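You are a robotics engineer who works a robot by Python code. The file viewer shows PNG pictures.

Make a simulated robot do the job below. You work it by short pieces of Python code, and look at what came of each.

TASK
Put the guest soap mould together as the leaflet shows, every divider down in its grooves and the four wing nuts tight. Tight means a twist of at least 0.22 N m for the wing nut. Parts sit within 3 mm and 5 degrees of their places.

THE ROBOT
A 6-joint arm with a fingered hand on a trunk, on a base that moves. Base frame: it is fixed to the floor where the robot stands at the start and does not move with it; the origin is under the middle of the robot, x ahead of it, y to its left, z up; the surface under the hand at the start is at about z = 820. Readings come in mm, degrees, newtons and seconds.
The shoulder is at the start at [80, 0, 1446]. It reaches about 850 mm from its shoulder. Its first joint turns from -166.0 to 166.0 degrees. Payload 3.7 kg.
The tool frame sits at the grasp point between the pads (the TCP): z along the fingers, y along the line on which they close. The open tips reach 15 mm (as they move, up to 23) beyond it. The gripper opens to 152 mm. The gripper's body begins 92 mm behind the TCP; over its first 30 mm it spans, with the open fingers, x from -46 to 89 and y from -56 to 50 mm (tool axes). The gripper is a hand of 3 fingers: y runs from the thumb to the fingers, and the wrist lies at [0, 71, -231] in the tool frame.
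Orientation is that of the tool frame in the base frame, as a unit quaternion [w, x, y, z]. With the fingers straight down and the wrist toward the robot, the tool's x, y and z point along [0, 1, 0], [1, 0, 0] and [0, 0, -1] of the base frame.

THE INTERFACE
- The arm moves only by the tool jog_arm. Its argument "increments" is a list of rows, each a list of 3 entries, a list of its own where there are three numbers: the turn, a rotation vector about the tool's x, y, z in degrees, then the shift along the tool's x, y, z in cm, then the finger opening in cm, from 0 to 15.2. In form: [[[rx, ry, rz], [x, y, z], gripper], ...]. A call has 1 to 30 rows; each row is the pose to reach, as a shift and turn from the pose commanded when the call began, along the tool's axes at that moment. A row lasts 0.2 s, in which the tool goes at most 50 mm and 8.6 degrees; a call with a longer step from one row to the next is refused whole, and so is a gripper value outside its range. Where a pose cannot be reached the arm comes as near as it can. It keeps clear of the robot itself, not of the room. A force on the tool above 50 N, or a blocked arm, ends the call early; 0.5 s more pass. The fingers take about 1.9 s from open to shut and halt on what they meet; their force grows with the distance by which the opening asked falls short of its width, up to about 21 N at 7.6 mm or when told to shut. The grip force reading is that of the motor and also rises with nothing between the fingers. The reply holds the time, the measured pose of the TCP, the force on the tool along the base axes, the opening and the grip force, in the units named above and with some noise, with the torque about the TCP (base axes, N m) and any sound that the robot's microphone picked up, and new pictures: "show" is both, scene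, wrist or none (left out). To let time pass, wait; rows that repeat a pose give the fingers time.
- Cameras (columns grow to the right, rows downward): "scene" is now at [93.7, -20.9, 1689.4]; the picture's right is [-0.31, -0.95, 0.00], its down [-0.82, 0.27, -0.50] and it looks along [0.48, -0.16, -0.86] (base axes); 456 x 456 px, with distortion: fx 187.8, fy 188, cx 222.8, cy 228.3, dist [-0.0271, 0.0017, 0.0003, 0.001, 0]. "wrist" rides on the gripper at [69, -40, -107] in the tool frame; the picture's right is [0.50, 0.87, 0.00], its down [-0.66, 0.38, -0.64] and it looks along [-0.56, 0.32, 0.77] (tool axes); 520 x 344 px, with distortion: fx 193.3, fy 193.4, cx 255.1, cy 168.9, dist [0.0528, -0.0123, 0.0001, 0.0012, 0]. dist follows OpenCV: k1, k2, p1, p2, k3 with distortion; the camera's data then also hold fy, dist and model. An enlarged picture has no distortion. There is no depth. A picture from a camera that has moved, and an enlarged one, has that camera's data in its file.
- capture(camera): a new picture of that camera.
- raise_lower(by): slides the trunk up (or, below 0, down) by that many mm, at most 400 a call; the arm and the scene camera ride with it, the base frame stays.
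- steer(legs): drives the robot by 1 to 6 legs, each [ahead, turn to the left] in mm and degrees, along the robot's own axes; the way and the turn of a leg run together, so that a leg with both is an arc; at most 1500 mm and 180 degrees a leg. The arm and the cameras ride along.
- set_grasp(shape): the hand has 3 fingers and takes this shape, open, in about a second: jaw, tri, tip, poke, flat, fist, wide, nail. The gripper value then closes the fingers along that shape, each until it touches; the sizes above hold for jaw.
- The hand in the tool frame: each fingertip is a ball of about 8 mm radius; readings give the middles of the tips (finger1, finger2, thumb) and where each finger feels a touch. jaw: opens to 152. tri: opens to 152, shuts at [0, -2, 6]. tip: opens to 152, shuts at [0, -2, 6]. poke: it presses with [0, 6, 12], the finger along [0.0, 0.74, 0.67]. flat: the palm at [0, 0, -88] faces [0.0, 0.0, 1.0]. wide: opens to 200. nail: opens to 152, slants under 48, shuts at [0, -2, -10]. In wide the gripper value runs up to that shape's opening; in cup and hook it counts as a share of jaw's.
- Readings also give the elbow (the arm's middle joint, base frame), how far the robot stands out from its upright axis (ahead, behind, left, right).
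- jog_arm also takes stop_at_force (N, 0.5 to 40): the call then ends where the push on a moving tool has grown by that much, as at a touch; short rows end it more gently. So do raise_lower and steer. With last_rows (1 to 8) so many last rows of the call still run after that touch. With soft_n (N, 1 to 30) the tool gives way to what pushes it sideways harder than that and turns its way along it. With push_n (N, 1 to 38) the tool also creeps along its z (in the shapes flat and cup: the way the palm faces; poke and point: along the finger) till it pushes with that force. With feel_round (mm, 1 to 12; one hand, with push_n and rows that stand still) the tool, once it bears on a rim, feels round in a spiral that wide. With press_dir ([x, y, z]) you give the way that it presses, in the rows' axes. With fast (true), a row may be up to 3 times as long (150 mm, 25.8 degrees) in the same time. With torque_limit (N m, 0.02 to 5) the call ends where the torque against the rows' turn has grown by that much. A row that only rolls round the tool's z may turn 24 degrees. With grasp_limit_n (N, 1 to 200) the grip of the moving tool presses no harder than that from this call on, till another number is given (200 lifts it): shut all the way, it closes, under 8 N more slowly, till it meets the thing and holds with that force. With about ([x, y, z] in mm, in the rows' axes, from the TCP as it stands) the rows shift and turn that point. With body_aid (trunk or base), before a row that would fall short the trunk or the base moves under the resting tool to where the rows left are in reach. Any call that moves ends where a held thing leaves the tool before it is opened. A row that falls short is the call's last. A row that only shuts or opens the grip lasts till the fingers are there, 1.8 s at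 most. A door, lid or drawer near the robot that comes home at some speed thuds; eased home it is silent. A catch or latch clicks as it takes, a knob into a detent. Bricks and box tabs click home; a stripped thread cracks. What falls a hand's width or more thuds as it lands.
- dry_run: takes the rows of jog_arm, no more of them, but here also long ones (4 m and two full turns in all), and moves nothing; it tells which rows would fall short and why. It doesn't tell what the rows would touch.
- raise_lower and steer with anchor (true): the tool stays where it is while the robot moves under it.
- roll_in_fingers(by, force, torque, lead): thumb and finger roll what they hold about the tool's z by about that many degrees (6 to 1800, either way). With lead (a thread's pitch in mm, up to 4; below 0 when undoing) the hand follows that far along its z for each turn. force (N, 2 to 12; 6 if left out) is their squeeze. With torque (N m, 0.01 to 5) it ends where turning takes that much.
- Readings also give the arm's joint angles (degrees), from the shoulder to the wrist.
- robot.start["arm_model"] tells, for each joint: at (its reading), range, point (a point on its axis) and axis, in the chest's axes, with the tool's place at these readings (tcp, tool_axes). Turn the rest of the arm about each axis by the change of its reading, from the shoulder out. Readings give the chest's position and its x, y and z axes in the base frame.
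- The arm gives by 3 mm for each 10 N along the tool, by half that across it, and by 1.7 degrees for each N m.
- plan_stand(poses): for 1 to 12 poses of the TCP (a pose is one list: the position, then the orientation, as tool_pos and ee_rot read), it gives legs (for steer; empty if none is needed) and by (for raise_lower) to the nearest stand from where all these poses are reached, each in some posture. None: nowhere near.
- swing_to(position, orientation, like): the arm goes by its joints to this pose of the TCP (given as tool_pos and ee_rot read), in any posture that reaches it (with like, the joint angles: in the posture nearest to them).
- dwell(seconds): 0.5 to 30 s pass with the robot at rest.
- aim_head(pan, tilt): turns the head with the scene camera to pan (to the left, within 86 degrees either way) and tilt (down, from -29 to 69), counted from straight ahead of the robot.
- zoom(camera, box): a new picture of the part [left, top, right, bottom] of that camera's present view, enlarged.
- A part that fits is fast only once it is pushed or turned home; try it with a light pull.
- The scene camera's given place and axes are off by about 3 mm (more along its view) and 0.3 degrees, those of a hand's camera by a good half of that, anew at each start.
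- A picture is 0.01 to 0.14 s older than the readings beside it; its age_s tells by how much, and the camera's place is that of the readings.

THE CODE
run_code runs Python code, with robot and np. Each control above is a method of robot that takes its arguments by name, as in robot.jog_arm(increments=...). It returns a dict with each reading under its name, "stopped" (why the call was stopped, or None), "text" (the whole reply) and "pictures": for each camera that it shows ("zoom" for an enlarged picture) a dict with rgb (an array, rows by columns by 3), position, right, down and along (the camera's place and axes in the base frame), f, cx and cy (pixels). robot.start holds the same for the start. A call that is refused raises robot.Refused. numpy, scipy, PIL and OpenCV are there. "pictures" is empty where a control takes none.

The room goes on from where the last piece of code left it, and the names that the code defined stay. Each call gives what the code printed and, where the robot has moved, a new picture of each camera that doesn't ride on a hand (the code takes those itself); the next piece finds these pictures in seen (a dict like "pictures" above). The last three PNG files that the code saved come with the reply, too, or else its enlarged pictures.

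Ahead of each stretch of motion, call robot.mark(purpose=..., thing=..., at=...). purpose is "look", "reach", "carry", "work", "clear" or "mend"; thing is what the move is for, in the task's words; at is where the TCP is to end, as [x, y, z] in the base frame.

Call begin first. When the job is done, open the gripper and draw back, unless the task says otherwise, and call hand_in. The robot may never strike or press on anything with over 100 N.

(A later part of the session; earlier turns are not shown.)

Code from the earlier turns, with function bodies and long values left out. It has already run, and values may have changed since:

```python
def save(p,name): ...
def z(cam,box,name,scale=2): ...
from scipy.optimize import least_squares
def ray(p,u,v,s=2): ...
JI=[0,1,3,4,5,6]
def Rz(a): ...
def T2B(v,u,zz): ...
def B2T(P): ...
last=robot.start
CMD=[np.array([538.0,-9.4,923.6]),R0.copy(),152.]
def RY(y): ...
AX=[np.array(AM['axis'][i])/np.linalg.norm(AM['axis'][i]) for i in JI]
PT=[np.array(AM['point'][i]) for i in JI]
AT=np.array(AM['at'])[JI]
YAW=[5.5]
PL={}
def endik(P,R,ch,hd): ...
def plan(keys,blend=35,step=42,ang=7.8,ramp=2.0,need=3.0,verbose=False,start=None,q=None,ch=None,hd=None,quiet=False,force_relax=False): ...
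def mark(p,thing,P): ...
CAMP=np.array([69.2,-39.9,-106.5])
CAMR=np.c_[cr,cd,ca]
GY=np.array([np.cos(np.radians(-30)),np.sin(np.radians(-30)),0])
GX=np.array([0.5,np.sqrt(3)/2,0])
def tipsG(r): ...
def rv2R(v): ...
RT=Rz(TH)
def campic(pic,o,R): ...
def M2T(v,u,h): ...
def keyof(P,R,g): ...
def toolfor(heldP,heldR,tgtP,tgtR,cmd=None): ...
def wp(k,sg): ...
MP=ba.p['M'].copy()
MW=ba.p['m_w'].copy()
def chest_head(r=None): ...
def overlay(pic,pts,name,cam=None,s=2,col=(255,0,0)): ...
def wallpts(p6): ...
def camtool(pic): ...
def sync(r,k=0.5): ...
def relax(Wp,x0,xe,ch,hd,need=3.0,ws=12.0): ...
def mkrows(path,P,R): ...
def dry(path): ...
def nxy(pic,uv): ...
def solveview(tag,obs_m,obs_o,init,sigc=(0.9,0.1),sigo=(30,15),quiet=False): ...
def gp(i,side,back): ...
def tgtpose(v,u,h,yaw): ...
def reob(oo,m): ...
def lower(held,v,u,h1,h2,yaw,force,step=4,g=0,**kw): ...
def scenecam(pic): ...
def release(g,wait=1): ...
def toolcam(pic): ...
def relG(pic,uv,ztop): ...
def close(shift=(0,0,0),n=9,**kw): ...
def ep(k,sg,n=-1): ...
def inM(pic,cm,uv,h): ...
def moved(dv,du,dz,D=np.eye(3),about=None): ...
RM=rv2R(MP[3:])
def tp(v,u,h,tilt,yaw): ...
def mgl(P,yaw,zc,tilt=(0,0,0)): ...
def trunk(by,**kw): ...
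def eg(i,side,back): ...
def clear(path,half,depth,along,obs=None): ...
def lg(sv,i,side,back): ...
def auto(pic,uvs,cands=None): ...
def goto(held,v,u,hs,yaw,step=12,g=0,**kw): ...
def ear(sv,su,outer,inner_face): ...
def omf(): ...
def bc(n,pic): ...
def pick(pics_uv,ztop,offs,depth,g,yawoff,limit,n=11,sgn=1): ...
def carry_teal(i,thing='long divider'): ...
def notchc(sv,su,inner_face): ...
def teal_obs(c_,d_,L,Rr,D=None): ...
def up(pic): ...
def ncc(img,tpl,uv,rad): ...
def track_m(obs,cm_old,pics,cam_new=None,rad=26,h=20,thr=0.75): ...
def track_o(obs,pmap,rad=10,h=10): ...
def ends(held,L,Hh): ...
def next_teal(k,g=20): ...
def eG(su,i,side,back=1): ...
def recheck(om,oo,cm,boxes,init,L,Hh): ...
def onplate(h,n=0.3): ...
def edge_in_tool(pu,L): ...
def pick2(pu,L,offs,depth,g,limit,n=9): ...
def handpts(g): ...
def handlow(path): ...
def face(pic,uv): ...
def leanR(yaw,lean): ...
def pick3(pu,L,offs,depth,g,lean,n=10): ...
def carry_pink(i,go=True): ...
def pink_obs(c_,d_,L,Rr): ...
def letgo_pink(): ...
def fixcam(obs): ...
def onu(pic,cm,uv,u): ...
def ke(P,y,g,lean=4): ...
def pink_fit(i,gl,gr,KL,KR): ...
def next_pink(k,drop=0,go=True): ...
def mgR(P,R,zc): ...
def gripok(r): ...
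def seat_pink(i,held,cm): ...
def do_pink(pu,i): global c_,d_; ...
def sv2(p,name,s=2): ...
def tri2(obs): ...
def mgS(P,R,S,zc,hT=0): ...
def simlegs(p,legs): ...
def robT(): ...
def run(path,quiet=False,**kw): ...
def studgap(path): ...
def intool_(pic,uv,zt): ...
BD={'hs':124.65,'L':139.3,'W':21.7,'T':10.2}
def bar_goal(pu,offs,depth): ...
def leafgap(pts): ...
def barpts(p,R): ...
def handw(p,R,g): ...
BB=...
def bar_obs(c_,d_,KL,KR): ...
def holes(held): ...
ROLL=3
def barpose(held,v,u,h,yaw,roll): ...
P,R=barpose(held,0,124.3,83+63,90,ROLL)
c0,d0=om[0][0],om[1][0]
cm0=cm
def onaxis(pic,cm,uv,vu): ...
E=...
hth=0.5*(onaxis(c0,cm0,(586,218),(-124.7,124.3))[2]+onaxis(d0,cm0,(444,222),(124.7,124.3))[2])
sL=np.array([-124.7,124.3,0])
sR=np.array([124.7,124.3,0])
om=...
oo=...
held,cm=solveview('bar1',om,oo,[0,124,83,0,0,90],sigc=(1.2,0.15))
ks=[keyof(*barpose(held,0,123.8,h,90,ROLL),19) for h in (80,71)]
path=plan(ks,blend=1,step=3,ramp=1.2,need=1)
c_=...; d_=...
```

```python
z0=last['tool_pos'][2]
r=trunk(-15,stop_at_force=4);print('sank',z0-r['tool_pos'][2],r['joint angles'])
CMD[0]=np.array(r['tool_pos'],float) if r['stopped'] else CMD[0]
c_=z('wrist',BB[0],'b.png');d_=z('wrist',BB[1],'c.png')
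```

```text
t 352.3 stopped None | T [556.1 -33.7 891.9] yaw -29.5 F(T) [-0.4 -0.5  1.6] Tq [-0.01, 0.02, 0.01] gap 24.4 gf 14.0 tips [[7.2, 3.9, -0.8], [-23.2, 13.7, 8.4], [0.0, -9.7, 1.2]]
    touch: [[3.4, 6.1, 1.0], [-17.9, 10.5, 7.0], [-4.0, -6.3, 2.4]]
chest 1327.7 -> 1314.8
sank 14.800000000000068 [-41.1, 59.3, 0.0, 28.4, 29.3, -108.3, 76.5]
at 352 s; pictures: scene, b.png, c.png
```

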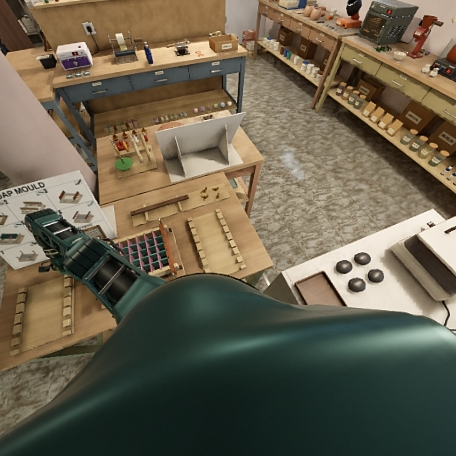

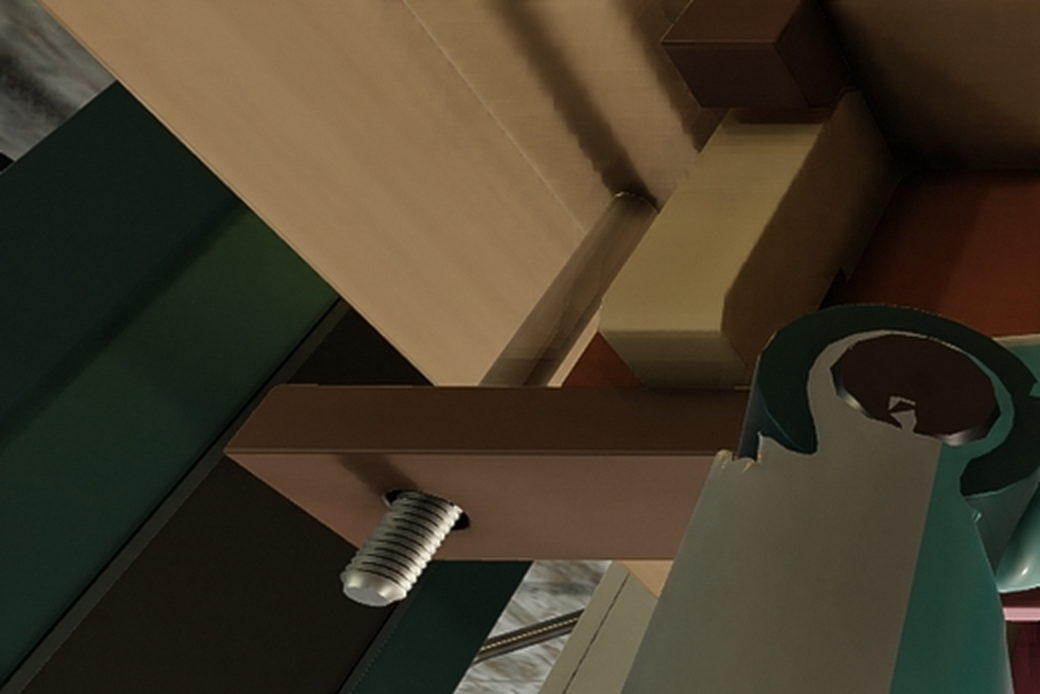

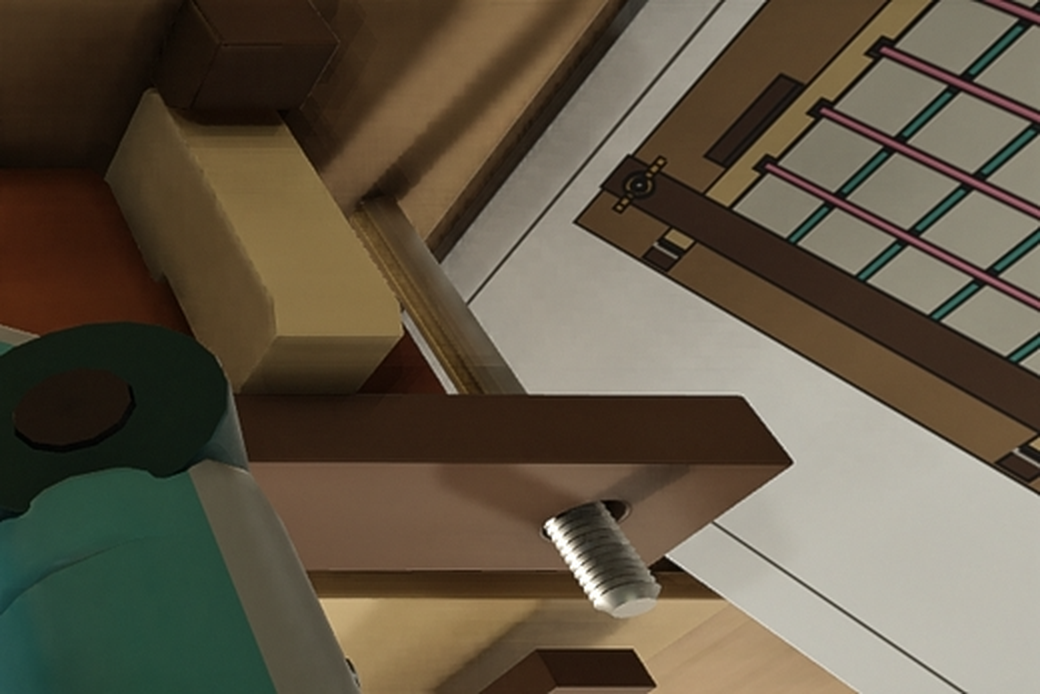

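```python
for zc in (1080,1110,1140,1170): print(zc,[mgR((803,-307.5,z_),RY(-120),zc) for z_ in (847,875,935)],[mgR((803,-307.5,847),leanR(-120,-l),zc) for l in (2,4)])
Tn=B2T(CMD[0]);k0=keyof(*CMD);st=(CMD[0],CMD[1],42,k0[1]);DROP=190
ks=[(T2B(Tn[0],Tn[1]-6,922),k0[1]-2,42,tuple(0.7*np.array(k0[3]))),(T2B(620,-130,975),-62,40),(T2B(802,-307.5,872+DROP),-120,38)]
path=plan(ks,blend=[12,50],start=st,verbose=True);print(handlow(path),studgap(path),[leafgap(handw(*p)) for p in path],dry(path))
```

```text
1080 [(13, 32), (13, 32), (4, 23)] [(21, 40), (26, 46)]
1110 [(12, 31), (13, 32), (10, 29)] [(20, 39), (26, 45)]
1140 [(9, 28), (12, 31), (13, 32)] [(18, 37), (24, 43)]
1170 [(1, 20), (9, 28), (13, 32)] [(14, 33), (21, 40)]
[558.5 -33.3 901.5] -30 lean 11.6 42 [ -40.5   59.4   30.1   30.5 -109.5   77.4]
[574.5 -37.  921.5] -34 lean 9.7 42 [ -38.4   59.7   33.9   32.7 -111.1   80.2]
[593.2 -50.8 936.6] -40 lean 8.1 41 [ -35.2   59.4   37.8   35.1 -111.9   84. ]
[612.9 -70.2 949.1] -46 lean 6.6 41 [ -31.6   58.9   41.6   37.6 -112.    88.3]
[631.5 -93.1 961.4] -53 lean 5.6 40 [ -27.8   58.4   45.    39.7 -112.    92.6]
[ 649.3 -117.9  973.5] -60 lean 5.0 40 [ -24.1   58.3   47.7   41.3 -111.7   96.9]
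[ 667.3 -143.   985.3] -67 lean 4.6 40 [ -20.6   58.7   49.4   42.1 -110.6  101. ]
[ 686.3 -167.7  996.5] -74 lean 4.3 39 [ -17.4   59.7   49.8   42.2 -108.7  104.9]
[ 706.4 -191.8 1007.5] -82 lean 3.9 39 [ -14.4   61.2   49.    41.6 -105.8  108.6]
[ 727.1 -215.5 1018.4] -90 lean 3.4 39 [ -11.7   63.2   47.    40.5 -102.2  112.1]
[ 747.7 -239.2 1029.4] -98 lean 2.8 39 [ -9.2  65.5  44.2  39.  -98.1 115.4]
[ 767.2 -262.5 1040.4] -106 lean 2.0 38 [ -7.   68.   40.9  37.3 -93.9 118.4]
[ 784.2 -283.8 1051.1] -112 lean 1.0 38 [ -5.1  70.5  37.7  35.8 -89.9 121. ]
[ 796.2 -299.6 1058.9] -117 lean 0.3 38 [ -3.8  72.4  35.   34.5 -86.6 122.9]
[ 802.  -307.5 1062. ] -120 lean 0.0 38 [ -3.2  73.4  33.3  33.8 -84.8 123.9]
rows 15 relaxed lean 11.6 dev 30 slack 0.0 max dq 4.4 qend [ -3.2  73.4  33.3  33.8 -84.8 123.9]
[883, 904, 919, 932, 944, 956, 968, 979, 991, 1002, 1013, 1024, 1035, 1043, 1046] [61, 55, 46, 43, 57, 78, 94, 116, 117, 116, 121, 133, 148, 160, 166] [110, 105, 95, 82, 71, 67, 79, 78, 74, 83, 97, 104, 119, 134, 142] True
at 352 s; pictures: scene
```

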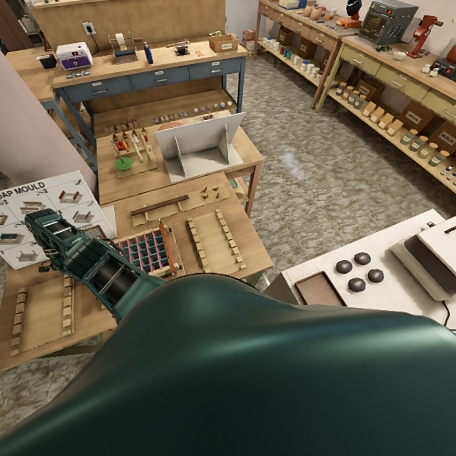

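```python
print(np.round(PT,1).tolist(),np.round(AX,2).tolist(),AT)
def jointpts(x,ch,hd):
    R=np.eye(3);t=np.zeros(3);out=[]
    for i in range(6):
        out.append(B2T(Rz(hd)@(R@PT[i]+t)+ch))
        Ri=rv2R(np.array(AX[i])*(x[i]-AT[i]));t=t+R@(PT[i]-Ri@PT[i]);R=R@Ri
    return np.array(out)
ch,hd=chest_head();print(jointpts(np.array(last['joint angles'])[JI],ch,hd).round(0).tolist(),B2T(last['elbow']))
for P,y,zc in (((803,-307.5,847),-120,1125),((803,-307.5,847),-120,1150),((756,-581,841),140,1125),((774,-521,841),140,1125),((680,-294,915),150,1250),((679,-45,915),170,1200)):
    c2=ch.copy();c2[2]=zc;x,e=endik(T2B(*P),RY(y),c2,hd);print(P,x.round(0),jointpts(x,c2,hd)[2:5].round(0).tolist())
```

```text
[[79.9, 0.0, 98.3], [79.9, 0.0, 0.1], [364.7, -5.1, -191.2], [436.7, -6.3, -246.5], [608.7, -9.4, -292.1], [563.7, -9.4, -345.7]] [[0.0, 0.0, -1.0], [-0.02, -1.0, 0.0], [-0.02, -1.0, 0.0], [0.97, -0.02, -0.26], [-0.01, -1.0, 0.01], [-0.64, 0.0, -0.77]] [   1.    50.2   24.9   -0.7 -115.2   -1.1]
[[169.0, -373.0, 1413.0], [169.0, -373.0, 1315.0], [413.0, -180.0, 1171.0], [478.0, -129.0, 1132.0], [617.0, -19.0, 1125.0], [578.0, -8.0, 1068.0]] [ 415.8 -180.2 1171.3]
(803, -307.5, 847) [ -3.  72.  30.  34. -81. 122.] [[505.0, -371.0, 1055.0], [594.0, -370.0, 1039.0], [768.0, -369.0, 1078.0]]
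(803, -307.5, 847) [ -3.  72.  27.  35. -78. 119.] [[504.0, -371.0, 1075.0], [591.0, -370.0, 1052.0], [768.0, -369.0, 1078.0]]
(756, -581, 841) [  14.   59.   59.  -15.  -81. -160.] [[465.0, -464.0, 978.0], [552.0, -490.0, 987.0], [702.0, -536.0, 1072.0]]
(774, -521, 841) [   8.   60.   58.  -19.  -82. -154.] [[476.0, -430.0, 982.0], [564.0, -447.0, 990.0], [720.0, -476.0, 1072.0]]
(680, -294, 915) [ -17.   39.   91.  -27.  -98. -147.] [[402.0, -314.0, 1005.0], [486.0, -292.0, 1032.0], [619.0, -259.0, 1146.0]]
(679, -45, 915) [ -40.   59.   60.  -28.  -89. -139.] [[414.0, -184.0, 1052.0], [485.0, -128.0, 1061.0], [609.0, -33.0, 1146.0]]
at 352 s; pictures: none, as the robot has not moved
```

```python
mark('clear','bar',CMD[0]+[0,0,40])
r=release(42);c_=z('wrist',BB[0],'b.png');d_=z('wrist',BB[1],'c.png')
mark('reach','bar',T2B(803,-307.5,847))
path=plan(ks,blend=[12,50])
if dry(path):
    r=run(path)
    if not r['stopped']:
        r=trunk(-DROP+3);r['pictures']=robot.capture(camera='wrist')['pictures'];sync(r,0.7);print(tipsG(r).round(1).tolist(),r['joint angles'])
        save(r['pictures']['wrist'],'a.png');c_=z('wrist',[40,80,190,180],'b.png');d_=z('wrist',[325,80,475,180],'c.png')
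```

```text
t 353.2 stopped None | T [555.8 -34.6 890.3] yaw -29.5 F(T) [ 0.1 -0.1  0.3] Tq [0.02, 0.03, -0.06] gap 43.9 gf 0.2 tips [[27.0, 15.8, 7.3], [-25.9, 15.0, 6.0], [0.3, -30.2, 6.1]]
    mean force: [-0.09, -0.39, 0.4] | joints allow a turn about the tool's z of: [100.0, 0.0]
rows 15 relaxed lean 11.6 dev 30 slack 0.0 max dq 4.4 qend [ -3.2  73.4  33.4  33.8 -84.8 124. ]
t 356.8 stopped None | T [ 804.  -309.  1061.4] yaw -120.1 F(T) [-0.4 -1.2  0.4] Tq [-0.01, 0.02, 0.0] gap 39.3 gf 0.1 tips [[23.9, 13.2, 6.7], [-24.4, 13.9, 6.7], [-0.2, -27.3, 5.6]]
    joints allow a turn about the tool's z of: [40.0, 0.0]
t 359.6 stopped None | T [ 804.  -308.4  876. ] yaw -120.0 F(T) [0.4 0.1 0.3] Tq [0.0, -0.02, -0.02] gap 39.3 gf 0.1 tips [[23.9, 13.2, 6.7], [-24.4, 13.9, 6.7], [-0.2, -27.3, 5.6]]
chest 1314.8 -> 1127.0
sync [array([ 804. , -308.4,  876. ]), array([ 804.3, -307.3,  876.1])] err [ 2.1 -0.3  1.1] [-0.2, -0.1, -0.02]
[[23.4, 14.1, 6.7], [-0.2, -28.1, 6.7], [-23.7, 13.5, 5.6]] [-3.2, 73.3, 0.0, 33.8, 33.7, -85.0, 124.0]
at 360 s; pictures: scene, a.png, b.png, c.png
```

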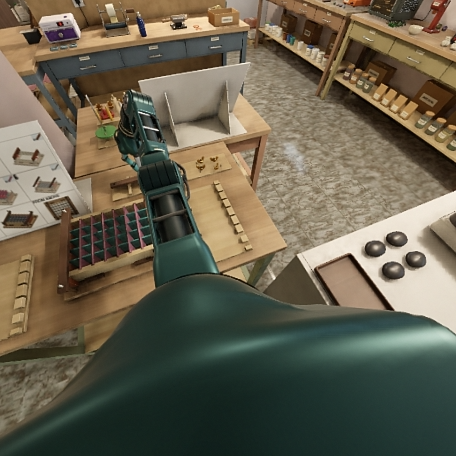

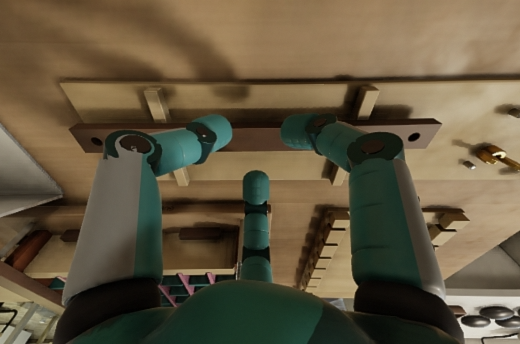

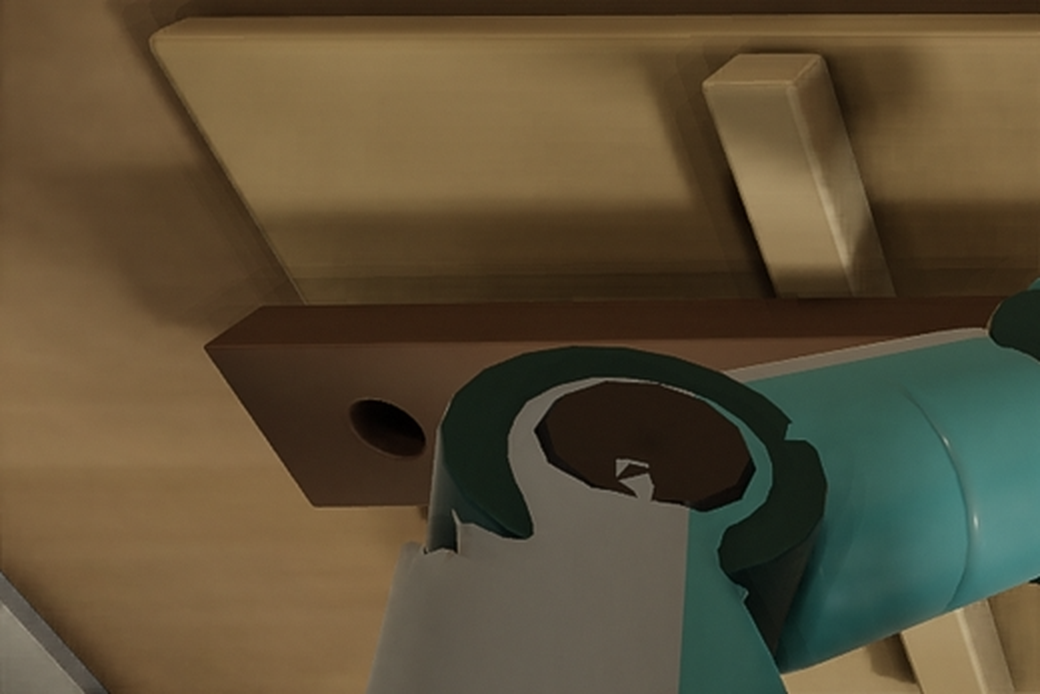

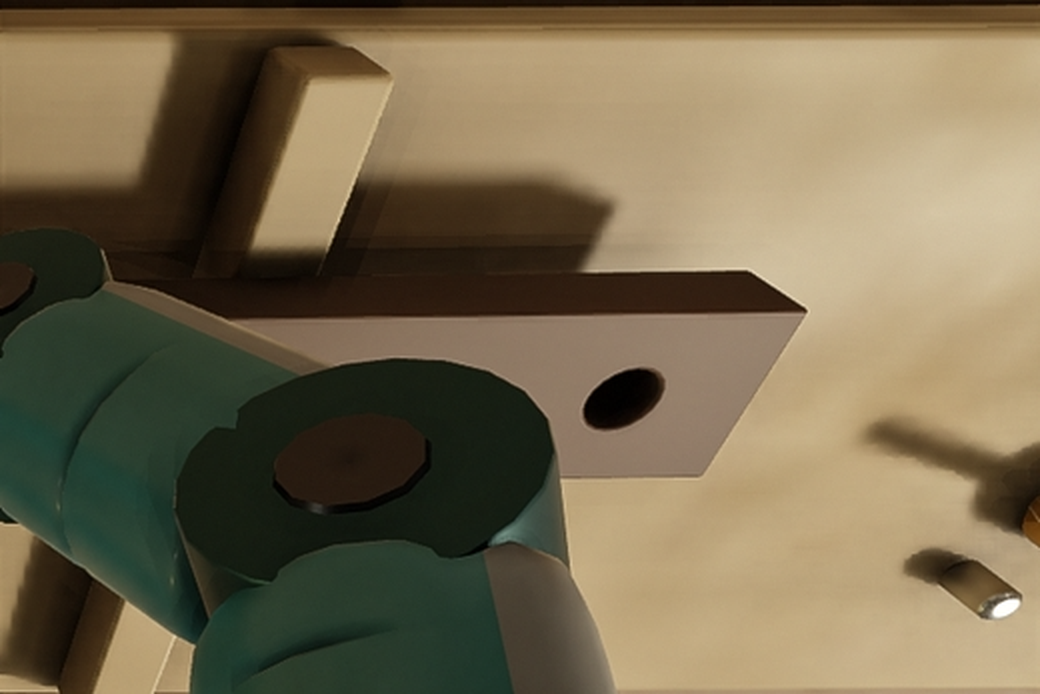

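```python
goal,y=bar_goal([(c_,(388,427)),(d_,(624,399))],6.5,4.4)
print(mgR(B2T(goal),RY(y),last['chest position'][2]))
V6=z('wrist',[440,95,520,215],'a.png');S10=z('scene',[170,135,246,211],'b.png');S11=z('scene',[45,195,175,305],'c.png')
```

```text
bar [-1.2 -4.3 29.6] dyaw 0.90 goal [ 805.7 -306.5  847.8]
(8, 27)
at 360 s; pictures: a.png, b.png, c.png
```

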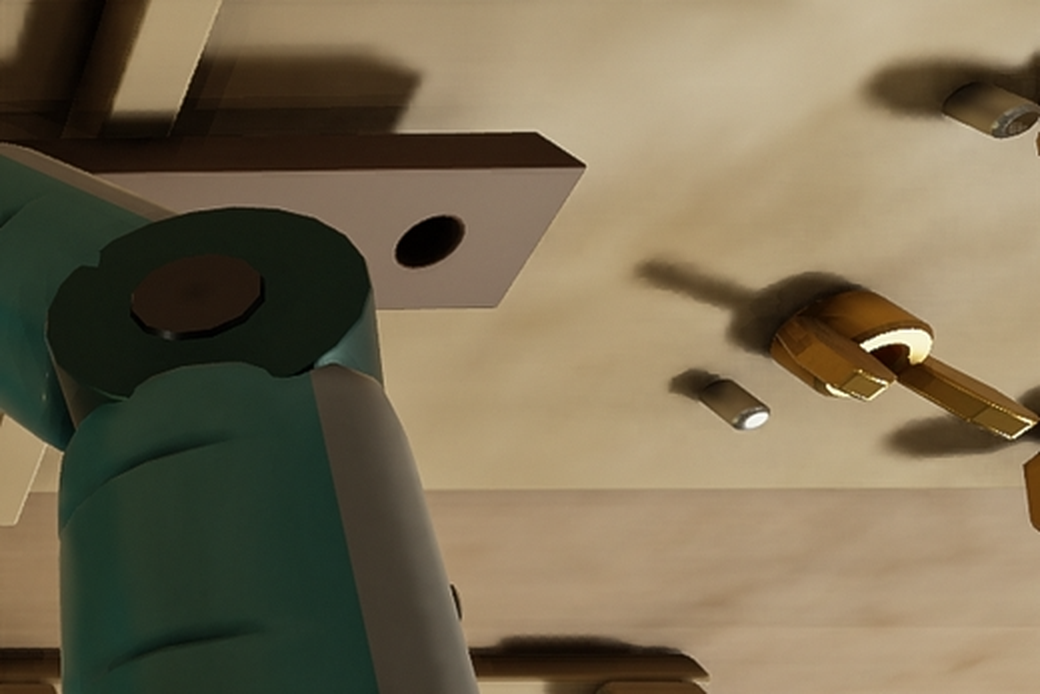

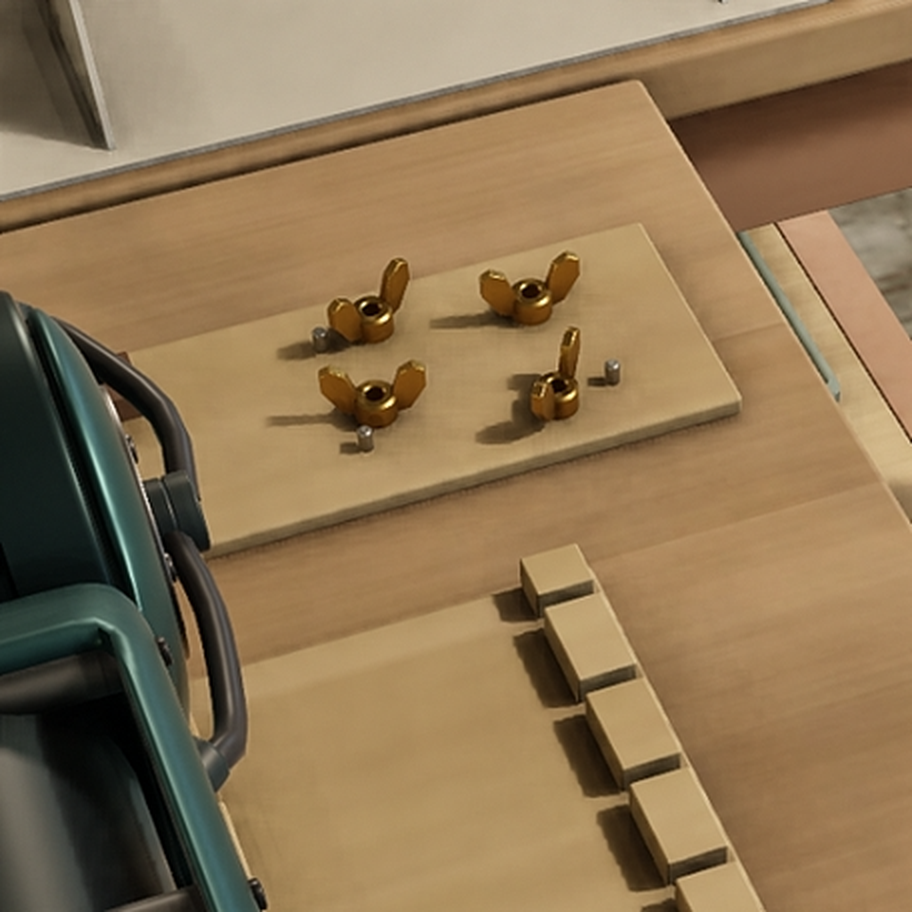

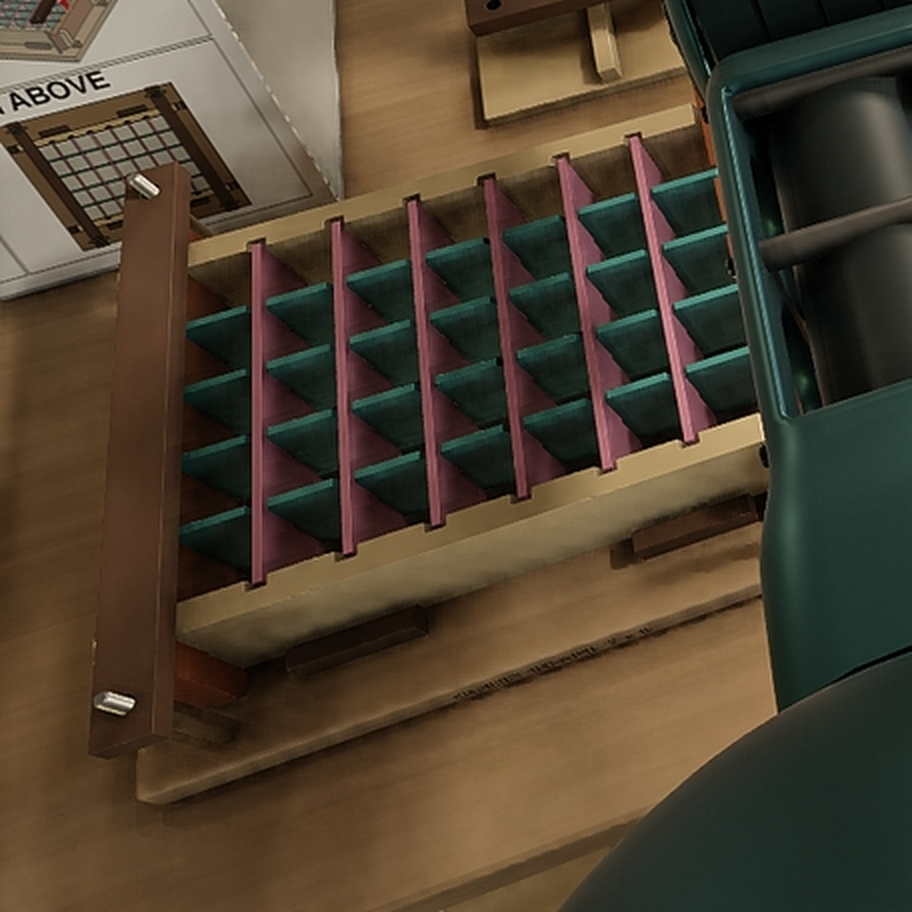

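```python
path=plan([(goal+[0,0,17],y,38),(goal,y,38)],blend=3,step=9,ramp=1.5)
if not PL['relaxed'] and dry(path):
    r=run(path,stop_at_force=4)
    if not r['stopped']:
        r=close((0,0,0),n=11);save(r['pictures']['wrist'],'a.png');print(r['joint angles'])
```

```text
rows 5 exact lean 0.1 dev 0 slack 5.1 max dq 3.3 qend [ -3.3  73.6  27.1  34.6 -80.3 119.9]
t 361.4 stopped None | T [ 806.  -308.4  846.6] yaw -119.3 F(T) [-0.2 -0.1  0.3] Tq [0.07, -0.0, -0.02] gap 39.3 gf 0.0 tips [[23.9, 13.2, 6.7], [-24.4, 13.9, 6.7], [-0.2, -27.3, 5.6]]
    joints allow a turn about the tool's z of: [40.0, 0.0]
t 364.2 stopped None | T [ 806.  -308.4  846.4] yaw -119.3 F(T) [-0.2 -0.5 -0.6] Tq [-0.01, -0.02, 0.01] gap 25.3 gf 20.7 tips [[5.9, 4.5, 2.4], [-24.4, 13.9, 6.7], [-0.2, -8.0, 0.0]]
    mean force: [0.13, 0.05, 0.15] | touch: [[2.0, 4.7, 1.5], [-19.6, 11.7, 5.2], [-4.3, -3.8, 1.0]] | joints allow a turn about the tool's z of: [40.0, 0.0]
[[6.847114317029973, 2.859549882328189, 2.4], [-0.1622468873963019, -28.0810198523403, 6.7], [-7.028203230275508, 3.826794919243112, 0.0]]
[-3.2, 73.9, 0.0, 26.0, 34.4, -79.6, 119.4]
at 364 s; pictures: scene, a.png
```

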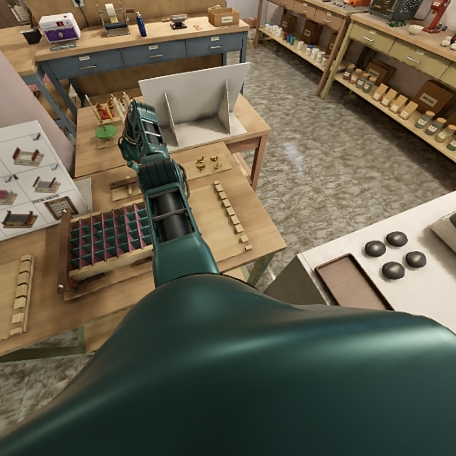

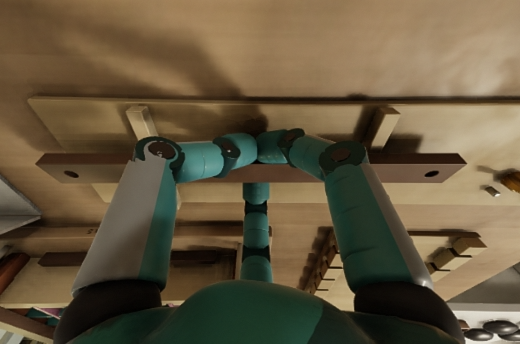

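```python
c_=z('wrist',BB[0],'b.png');d_=z('wrist',BB[1],'c.png')
```

```text
at 364 s; pictures: b.png, c.png
```

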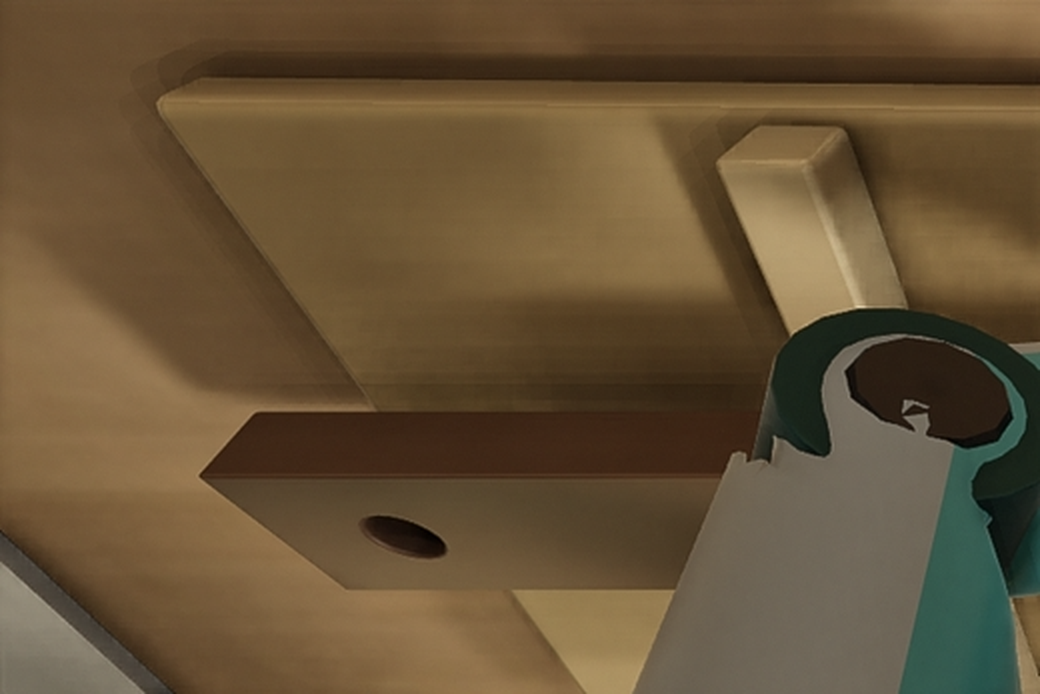

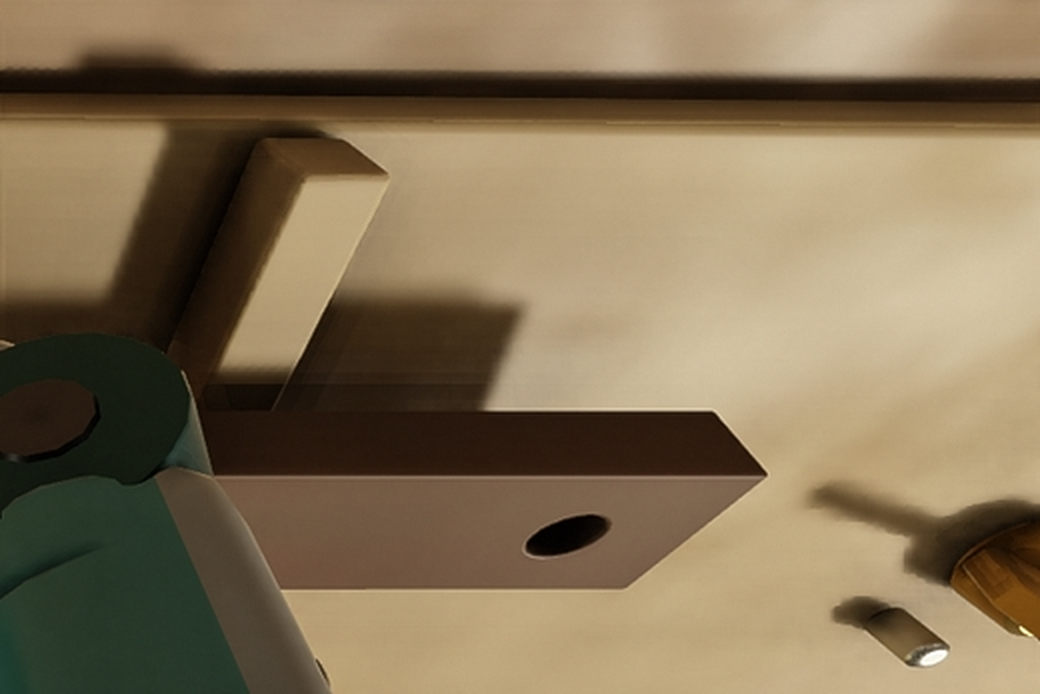

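```python
def fit_tool(obs,X0,R0,sig=(30,20)):
    o,Rc=CAMP+CAMR@MW[:3],CAMR@rv2R(MW[3:])
    def f(x):
        P=X0+x[:3];R=rv2R(x[3:])@R0;out=[x[:3]/sig[0],x[3:]/sig[1]]
        for ob in obs:
            xy,w=nxy(ob[0],ob[2]);Y=Rc.T@(P+R@np.array(ob[1],float)-o)
            if len(ob)==3: out.append((Y[:2]/Y[2]-xy)*w)
            else:
                n=np.cross(Y,Rc.T@R@np.array(ob[3],float));out.append([n@np.r_[xy,1]/np.linalg.norm(n[:2])*w])
        return np.concatenate(out)
    s=least_squares(f,np.zeros(6),loss='soft_l1',f_scale=2);P=X0+s.x[:3];R=rv2R(s.x[3:])@R0
    print('in G',np.round([P@GX,P@GY,P[2]],2).tolist(),'rot about GX,GY,z',np.round([s.x[3:]@GX,s.x[3:]@GY,s.x[5]],2).tolist(),'rms %.2f'%np.sqrt((s.fun[6:]**2).mean()));return P,R
RG=np.c_[GY,-GX,[0,0,-1]];print(np.linalg.det(RG))
oo=bar_obs(c_,d_,{'h':(404,537),'t':(199,476),'b':(255,413),'f':(347,589),'et':(700,477),'eb':(700,412),'ef':(650,589)},{'h':(567,536),'t':(768,475),'b':(714,410),'f':(626,588),'et':(260,475),'eb':(260,410),'ef':(330,589)})
Pb,Rb=fit_tool(oo,-12*GY,RG)
for t in last['fingertips']+[t for t in last['touch'] if t]: print((Rb.T@(np.array(t)-Pb)).round(1))
ch,hd=chest_head()
for zc in (1250,1300,1340,1380): print(zc,[mgR((555,-306,z_),leanR(150,10),zc) for z_ in (935,892)])
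```

```text
1.0
in G [-2.79, -13.35, -1.62] rot about GX,GY,z [11.58, 0.07, -0.05] rms 1.08
[15.1 -9.7 -7.2]
[-16.1  -2.6  -5.2]
[16.5  4.2 -5. ]
[11.8 -7.9 -5.6]
[-10.7  -3.1  -4.8]
[10.8  2.6 -4.9]
1250 [(-3, 127), (5, 124)]
1300 [(6, 123), (15, 119)]
1340 [(14, 119), (23, 113)]
1380 [(23, 114), (31, 107)]
at 364 s; pictures: none, as the robot has not moved
```

```python
def barw(p,R): return np.array([B2T(p+R@(Pb+Rb@np.array([a,s,-BD['T']]))) for s in np.linspace(-140,140,29) for a in (-11,11)])
Tn=B2T(CMD[0]);y=keyof(*CMD)[1]
p1_=plan([(T2B(Tn[0]-2,Tn[1],880),y,0),(T2B(752,-318,950),-112,0)],blend=[18],step=30,ang=6,ramp=2,verbose=True)
qe=PL['q'].copy()
heldT=(B2T(CMD[0]+CMD[1]@Pb),RT.T@CMD[1]@Rb)
Pe,Re=toolfor(*heldT,M2T(0,-124.4+10,88),RM@Rz(-90));YAW_=YAW[0];YAW[0]=150;ke_=keyof(Pe,Re,0);YAW[0]=YAW_;print(B2T(Pe),ke_)
for zc in (1400,1430,1460):
    c2=ch.copy();c2[2]=zc;st=(p1_[-1][0],p1_[-1][1],0,-112);xs,e=endik(st[0],st[1],c2,hd);print(zc,xs,e)
    rho=np.sqrt(598**2-(zc-950-231)**2)
    def at(yaw,u): 
        w=np.array([170.7+np.sqrt(rho**2-(u+370.7)**2),u]);return (T2B(*(w-70.7*np.array([np.cos(np.radians(yaw)),np.sin(np.radians(yaw))])),950),yaw,0)
    ks=[at(-75,-385),at(-45,-380),at(-15,-360),at(15,-330),at(45,-300),(T2B(615,-315,950),85,0),(Pe+[0,0,18],ke_[1],0,ke_[3]),ke_]
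    try:
        p2_=plan(ks,blend=[20]*6+[10],step=34,ang=7.6,ramp=2.5,start=st,q=xs,ch=c2,hd=hd,need=1.5)
        print([int(barw(p,R)[:,2].min()) for p,R,g in p2_],[int(B2T(p)[0]) for p,R,g in p2_])
    except Exception as ex: print(ex)
```

```text
[ 805.2 -306.5  855.2] -119 lean 0.0 0 [ -3.3  73.4  29.1  34.4 -81.8 120.9]
[ 802.1 -307.   877.2] -119 lean 0.0 0 [ -3.2  73.4  33.9  34.2 -85.9 123.4]
[ 787.1 -310.2  902.5] -117 lean 0.0 0 [ -2.8  71.   45.1  35.1 -94.5 126.5]
[ 769.5 -314.1  926.3] -114 lean 0.0 0 [  -2.3   69.7   53.9   36.9 -101.9  128.8]
[ 756.4 -317.   944.1] -113 lean 0.0 0 [  -1.9   69.4   59.    38.6 -106.9  130.4]
[ 752. -318.  950.] -112 lean 0.0 0 [  -1.7   69.4   60.6   39.3 -108.4  131. ]
rows 6 exact lean 0.0 dev 0 slack 3.6 max dq 11.2 qend [  -1.7   69.4   60.6   39.3 -108.4  131. ]
[ 552.5 -296.8  921.7] (array([ 521.5, -348.4,  921.7]), np.float64(150.16951151961848), 0, (np.float64(11.534449727233326), np.float64(-1.0031514749047161)))
1400 [ -1.7  53.3  34.8  38.4 -75.3 105.1] 0.0026997833335781945
rows 38 relaxed lean 11.6 dev 28 slack 0.0 max dq 8.9 qend [ -14.2    7.4  109.9  -15.5  -85.2 -138.4]
[939, 939, 939, 939, 939, 939, 938, 938, 937, 937, 937, 936, 937, 937, 937, 938, 938, 938, 938, 938, 938, 938, 937, 936, 936, 936, 935, 933, 931, 929, 927, 927, 927, 929, 931, 929, 922, 915] [749, 744, 737, 730, 722, 713, 705, 697, 690, 683, 677, 672, 668, 664, 663, 662, 662, 664, 666, 669, 673, 676, 677, 676, 670, 660, 646, 631, 616, 602, 591, 582, 575, 570, 566, 562, 556, 552]
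1430 [ -1.7  61.2  10.6  42.4 -62.7  93.8] 1.4162812941635787
rows 38 relaxed lean 11.6 dev 14 slack 0.0 max dq 7.9 qend [ -14.2    6.   104.9  -15.7  -79.1 -136.7]
[939, 939, 939, 939, 939, 938, 938, 937, 937, 937, 937, 937, 937, 937, 937, 937, 937, 937, 937, 938, 938, 938, 937, 937, 937, 937, 936, 934, 931, 929, 928, 927, 927, 929, 930, 929, 922, 915] [747, 741, 733, 723, 713, 703, 694, 685, 677, 670, 664, 659, 655, 651, 649, 648, 648, 650, 652, 656, 660, 662, 661, 658, 651, 641, 630, 619, 609, 599, 590, 583, 576, 571, 567, 563, 556, 552]
1460 [ -1.7  52.4  25.   39.1 -66.6  99. ] 20.914449358946644
rows 38 relaxed lean 11.6 dev 18 slack 0.0 max dq 7.4 qend [ -14.2    5.1   99.4  -16.1  -72.9 -134.8]
[939, 937, 937, 937, 937, 938, 938, 938, 937, 937, 937, 937, 937, 937, 937, 937, 937, 937, 938, 939, 939, 939, 939, 939, 939, 938, 937, 935, 932, 930, 928, 927, 927, 928, 930, 929, 922, 915] [731, 727, 720, 710, 699, 688, 678, 669, 661, 654, 648, 643, 640, 637, 635, 634, 633, 634, 635, 636, 637, 637, 636, 633, 628, 623, 618, 611, 604, 597, 590, 583, 577, 572, 568, 563, 557, 552]
at 364 s; pictures: none, as the robot has not moved
```

```python
mark('carry','bar',T2B(552.5,-306.8,890))
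PL['slack']=0
if dry(p1_):
    r=run(p1_);print(tipsG(r).round(1).tolist())
    if not r['stopped'] and r['grip_force']>10:
        r=trunk(273,anchor=True);r['pictures']=robot.capture(camera='wrist')['pictures'];sync(r,0.8);print(r['joint angles']);save(r['pictures']['wrist'],'a.png')
```

```text
t 365.8 stopped None | T [ 752.  -319.2  949.7] yaw -111.9 F(T) [ 0.4 -0.7 -0.4] Tq [-0.03, 0.02, 0.04] gap 25.0 gf 21.3 tips [[5.9, 4.5, 2.4], [-24.4, 13.9, 6.7], [-0.2, -8.0, 0.0]]
    touch: [[2.2, 4.9, 1.5], [-18.9, 12.7, 5.0], [-2.0, -4.0, 1.4]] | joints allow a turn about the tool's z of: [50.0, -40.0]
[[6.8, 2.9, 2.4], [-0.2, -28.1, 6.7], [-7.0, 3.8, 0.0]]
t 370.8 stopped None | T [ 752.2 -319.2  949.2] yaw -112.0 F(T) [1.2 0.4 0.9] Tq [-0.01, -0.04, 0.0] gap 25.0 gf 20.6 tips [[5.5, 2.7, 1.1], [-24.4, 13.9, 6.7], [-0.2, -8.0, 0.0]]
    touch: [[2.1, 4.3, 1.9], [-20.6, 11.5, 4.9], [-1.3, -4.2, 0.4]]
chest 1126.9 -> 1396.7
sync [array([ 752.2, -319.2,  949.2]), array([ 752.5, -318.9,  948.7])] err [ 0.3 -1.1 -1. ] [0.18, -0.09, 0.0]
[-1.5, 53.1, 0.0, 35.8, 38.4, -75.9, 105.3]
at 371 s; pictures: scene, a.png
```

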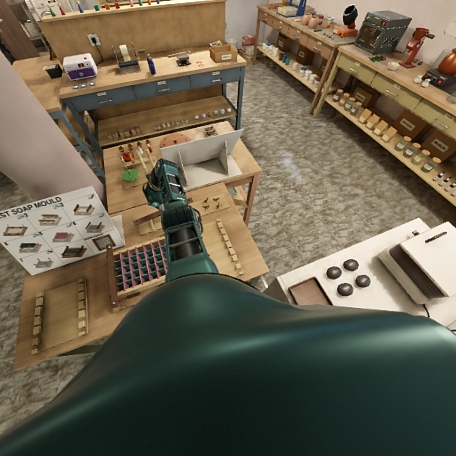

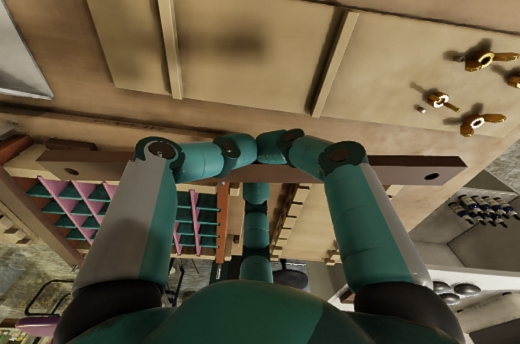

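```python
V7=z('wrist',[400,40,520,145],'a.png')
zc=last['chest position'][2];rho=np.sqrt(597**2-(zc-950-231)**2)
ks=[at(-75,-385),at(-45,-380),at(-15,-360),at(15,-330),at(45,-300),(T2B(615,-315,950),85,0),(Pe+[0,0,20],ke_[1],0,ke_[3]),(Pe+[0,0,2],)+ke_[1:]]
path=plan(ks,blend=[20]*6+[10],step=34,ang=7.8,ramp=2.5,need=1.5,verbose=True);print(dry(path),[int(barw(p,R)[:,2].min()) for p,R,g in path])
```

```text
[ 749.8 -318.7  949.3] -110 lean 0.1 0 [ -1.5  53.3  35.4  38.8 -77.3 103.5]
[ 745.1 -318.2  949.4] -106 lean 0.3 0 [ -1.5  53.7  34.6  39.2 -79.8 100. ]
[ 738.7 -317.3  949.4] -100 lean 0.5 0 [ -1.5  54.3  33.4  39.5 -83.1  95.3]
[ 731.3 -316.7  949.5] -93 lean 0.8 0 [ -1.5  55.   31.9  39.6 -86.9  89.8]
[ 723.4 -316.6  949.6] -86 lean 0.9 0 [ -1.6  55.9  30.   39.2 -90.9  83.5]
[ 715.4 -317.5  949.7] -78 lean 0.9 0 [ -1.6  56.9  27.8  38.4 -94.9  77. ]
[ 707.5 -319.3  949.8] -70 lean 0.9 0 [ -1.6  57.9  25.5  37.  -98.6  70.1]
[ 699.9 -321.8  949.8] -63 lean 0.9 0 [  -1.7   59.    23.    35.1 -102.    63.2]
[ 692.7 -324.9  949.8] -55 lean 0.9 0 [  -1.8   60.1   20.5   32.5 -104.9   56.2]
[ 685.9 -328.1  949.8] -48 lean 1.0 0 [  -2.    61.2   18.    29.6 -107.4   49.2]
[ 679.8 -331.2  949.8] -41 lean 1.0 0 [  -2.4   62.2   15.6   26.1 -109.5   42.3]
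[ 674.5 -334.1  949.8] -34 lean 1.1 0 [  -2.8   63.2   13.4   22.4 -111.1   35.3]
[ 670.1 -336.8  949.8] -26 lean 1.0 0 [  -3.3   64.    11.4   18.3 -112.2   28.4]
[ 667.  -339.2  949.7] -19 lean 0.9 0 [  -3.9   64.7    9.9   14.1 -113.    21.5]
[ 665.5 -341.4  949.6] -12 lean 0.6 0 [  -4.5   65.2    8.7    9.6 -113.4   14.6]
[ 665.4 -343.4  949.4] -5 lean 0.2 0 [  -5.2   65.5    8.1    5.1 -113.5    7.7]
[ 666.1 -345.2  949.4] 3 lean 0.1 0 [  -5.9   65.6    8.     0.4 -113.5    0.6]
[ 666.1 -346.9  949.3] 10 lean 0.1 0 [  -6.7   65.5    8.2   -4.3 -113.5   -6.5]
[ 667.1 -348.5  949.3] 18 lean 0.3 0 [  -7.4   65.     9.3   -9.  -113.5  -13.9]
[ 669.4 -349.7  949.4] 26 lean 0.5 0 [  -8.2   64.1   11.4  -13.8 -113.5  -21.5]
[ 672.7 -350.3  949.4] 33 lean 0.7 0 [  -8.9   62.6   14.7  -18.5 -113.5  -29.3]
[ 676.2 -349.7  949.3] 41 lean 0.9 0 [  -9.8   60.6   19.2  -23.  -113.5  -37.4]
[ 678.7 -347.4  948.9] 49 lean 1.0 0 [ -10.8   58.    25.   -27.4 -113.5  -45.8]
[ 679.1 -343.3  948.3] 57 lean 1.1 0 [ -12.    54.7   32.   -31.3 -113.5  -54.3]
[ 676.2 -337.5  947.7] 65 lean 1.2 0 [ -13.3   50.9   39.9  -34.8 -113.5  -62.7]
[ 669.6 -331.1  947.3] 73 lean 1.2 0 [ -14.7   46.6   48.6  -37.7 -113.5  -70.9]
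[ 658.8 -324.9  947.3] 79 lean 1.1 0 [ -16.    42.2   57.6  -39.8 -113.5  -78.6]
[ 644.4 -319.7  947.6] 86 lean 1.2 0 [ -17.    37.7   66.5  -41.1 -113.5  -85.8]
[ 628.5 -315.7  947.8] 92 lean 1.7 0 [ -17.8   33.3   74.9  -41.3 -113.1  -92.6]
[ 613.6 -312.8  947.7] 98 lean 2.6 0 [ -18.2   29.3   82.6  -40.6 -112.   -99. ]
[ 600.8 -310.8  947.4] 105 lean 3.8 0 [ -18.3   25.6   89.3  -38.9 -110.  -105. ]
[ 590.2 -309.2  946.8] 112 lean 5.1 0 [ -18.1   22.2   95.   -36.5 -107.3 -110.9]
[ 581.5 -307.5  946.1] 120 lean 6.4 0 [ -17.7   19.2   99.9  -33.4 -104.1 -116.5]
[ 574.6 -305.3  945.1] 127 lean 7.7 0 [ -17.1   16.5  103.8  -29.8 -100.7 -122. ]
[ 569.5 -302.6  944.1] 134 lean 8.8 0 [ -16.5   14.1  107.   -26.   -97.2 -127. ]
[ 565.8 -299.6  942.4] 141 lean 9.9 0 [ -15.8   12.1  109.3  -22.3  -93.7 -131.4]
[ 562.1 -297.1  938.3] 146 lean 10.8 0 [ -15.2   10.3  110.6  -19.1  -90.4 -135. ]
[ 556.4 -296.5  930.1] 149 lean 11.3 0 [ -14.6    8.7  110.9  -16.7  -87.9 -137.4]
[ 552.5 -296.8  923.7] 151 lean 11.6 0 [ -14.1    7.7  110.7  -15.4  -86.3 -138.7]
rows 39 relaxed lean 11.6 dev 30 slack 0.0 max dq 9.0 qend [ -14.1    7.7  110.7  -15.4  -86.3 -138.7]
True [938, 938, 938, 939, 939, 939, 938, 937, 937, 937, 936, 936, 936, 936, 937, 938, 938, 938, 938, 938, 938, 938, 937, 936, 936, 936, 936, 934, 933, 931, 929, 928, 928, 929, 931, 932, 931, 923, 917]
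at 371 s; pictures: scene, a.png
```

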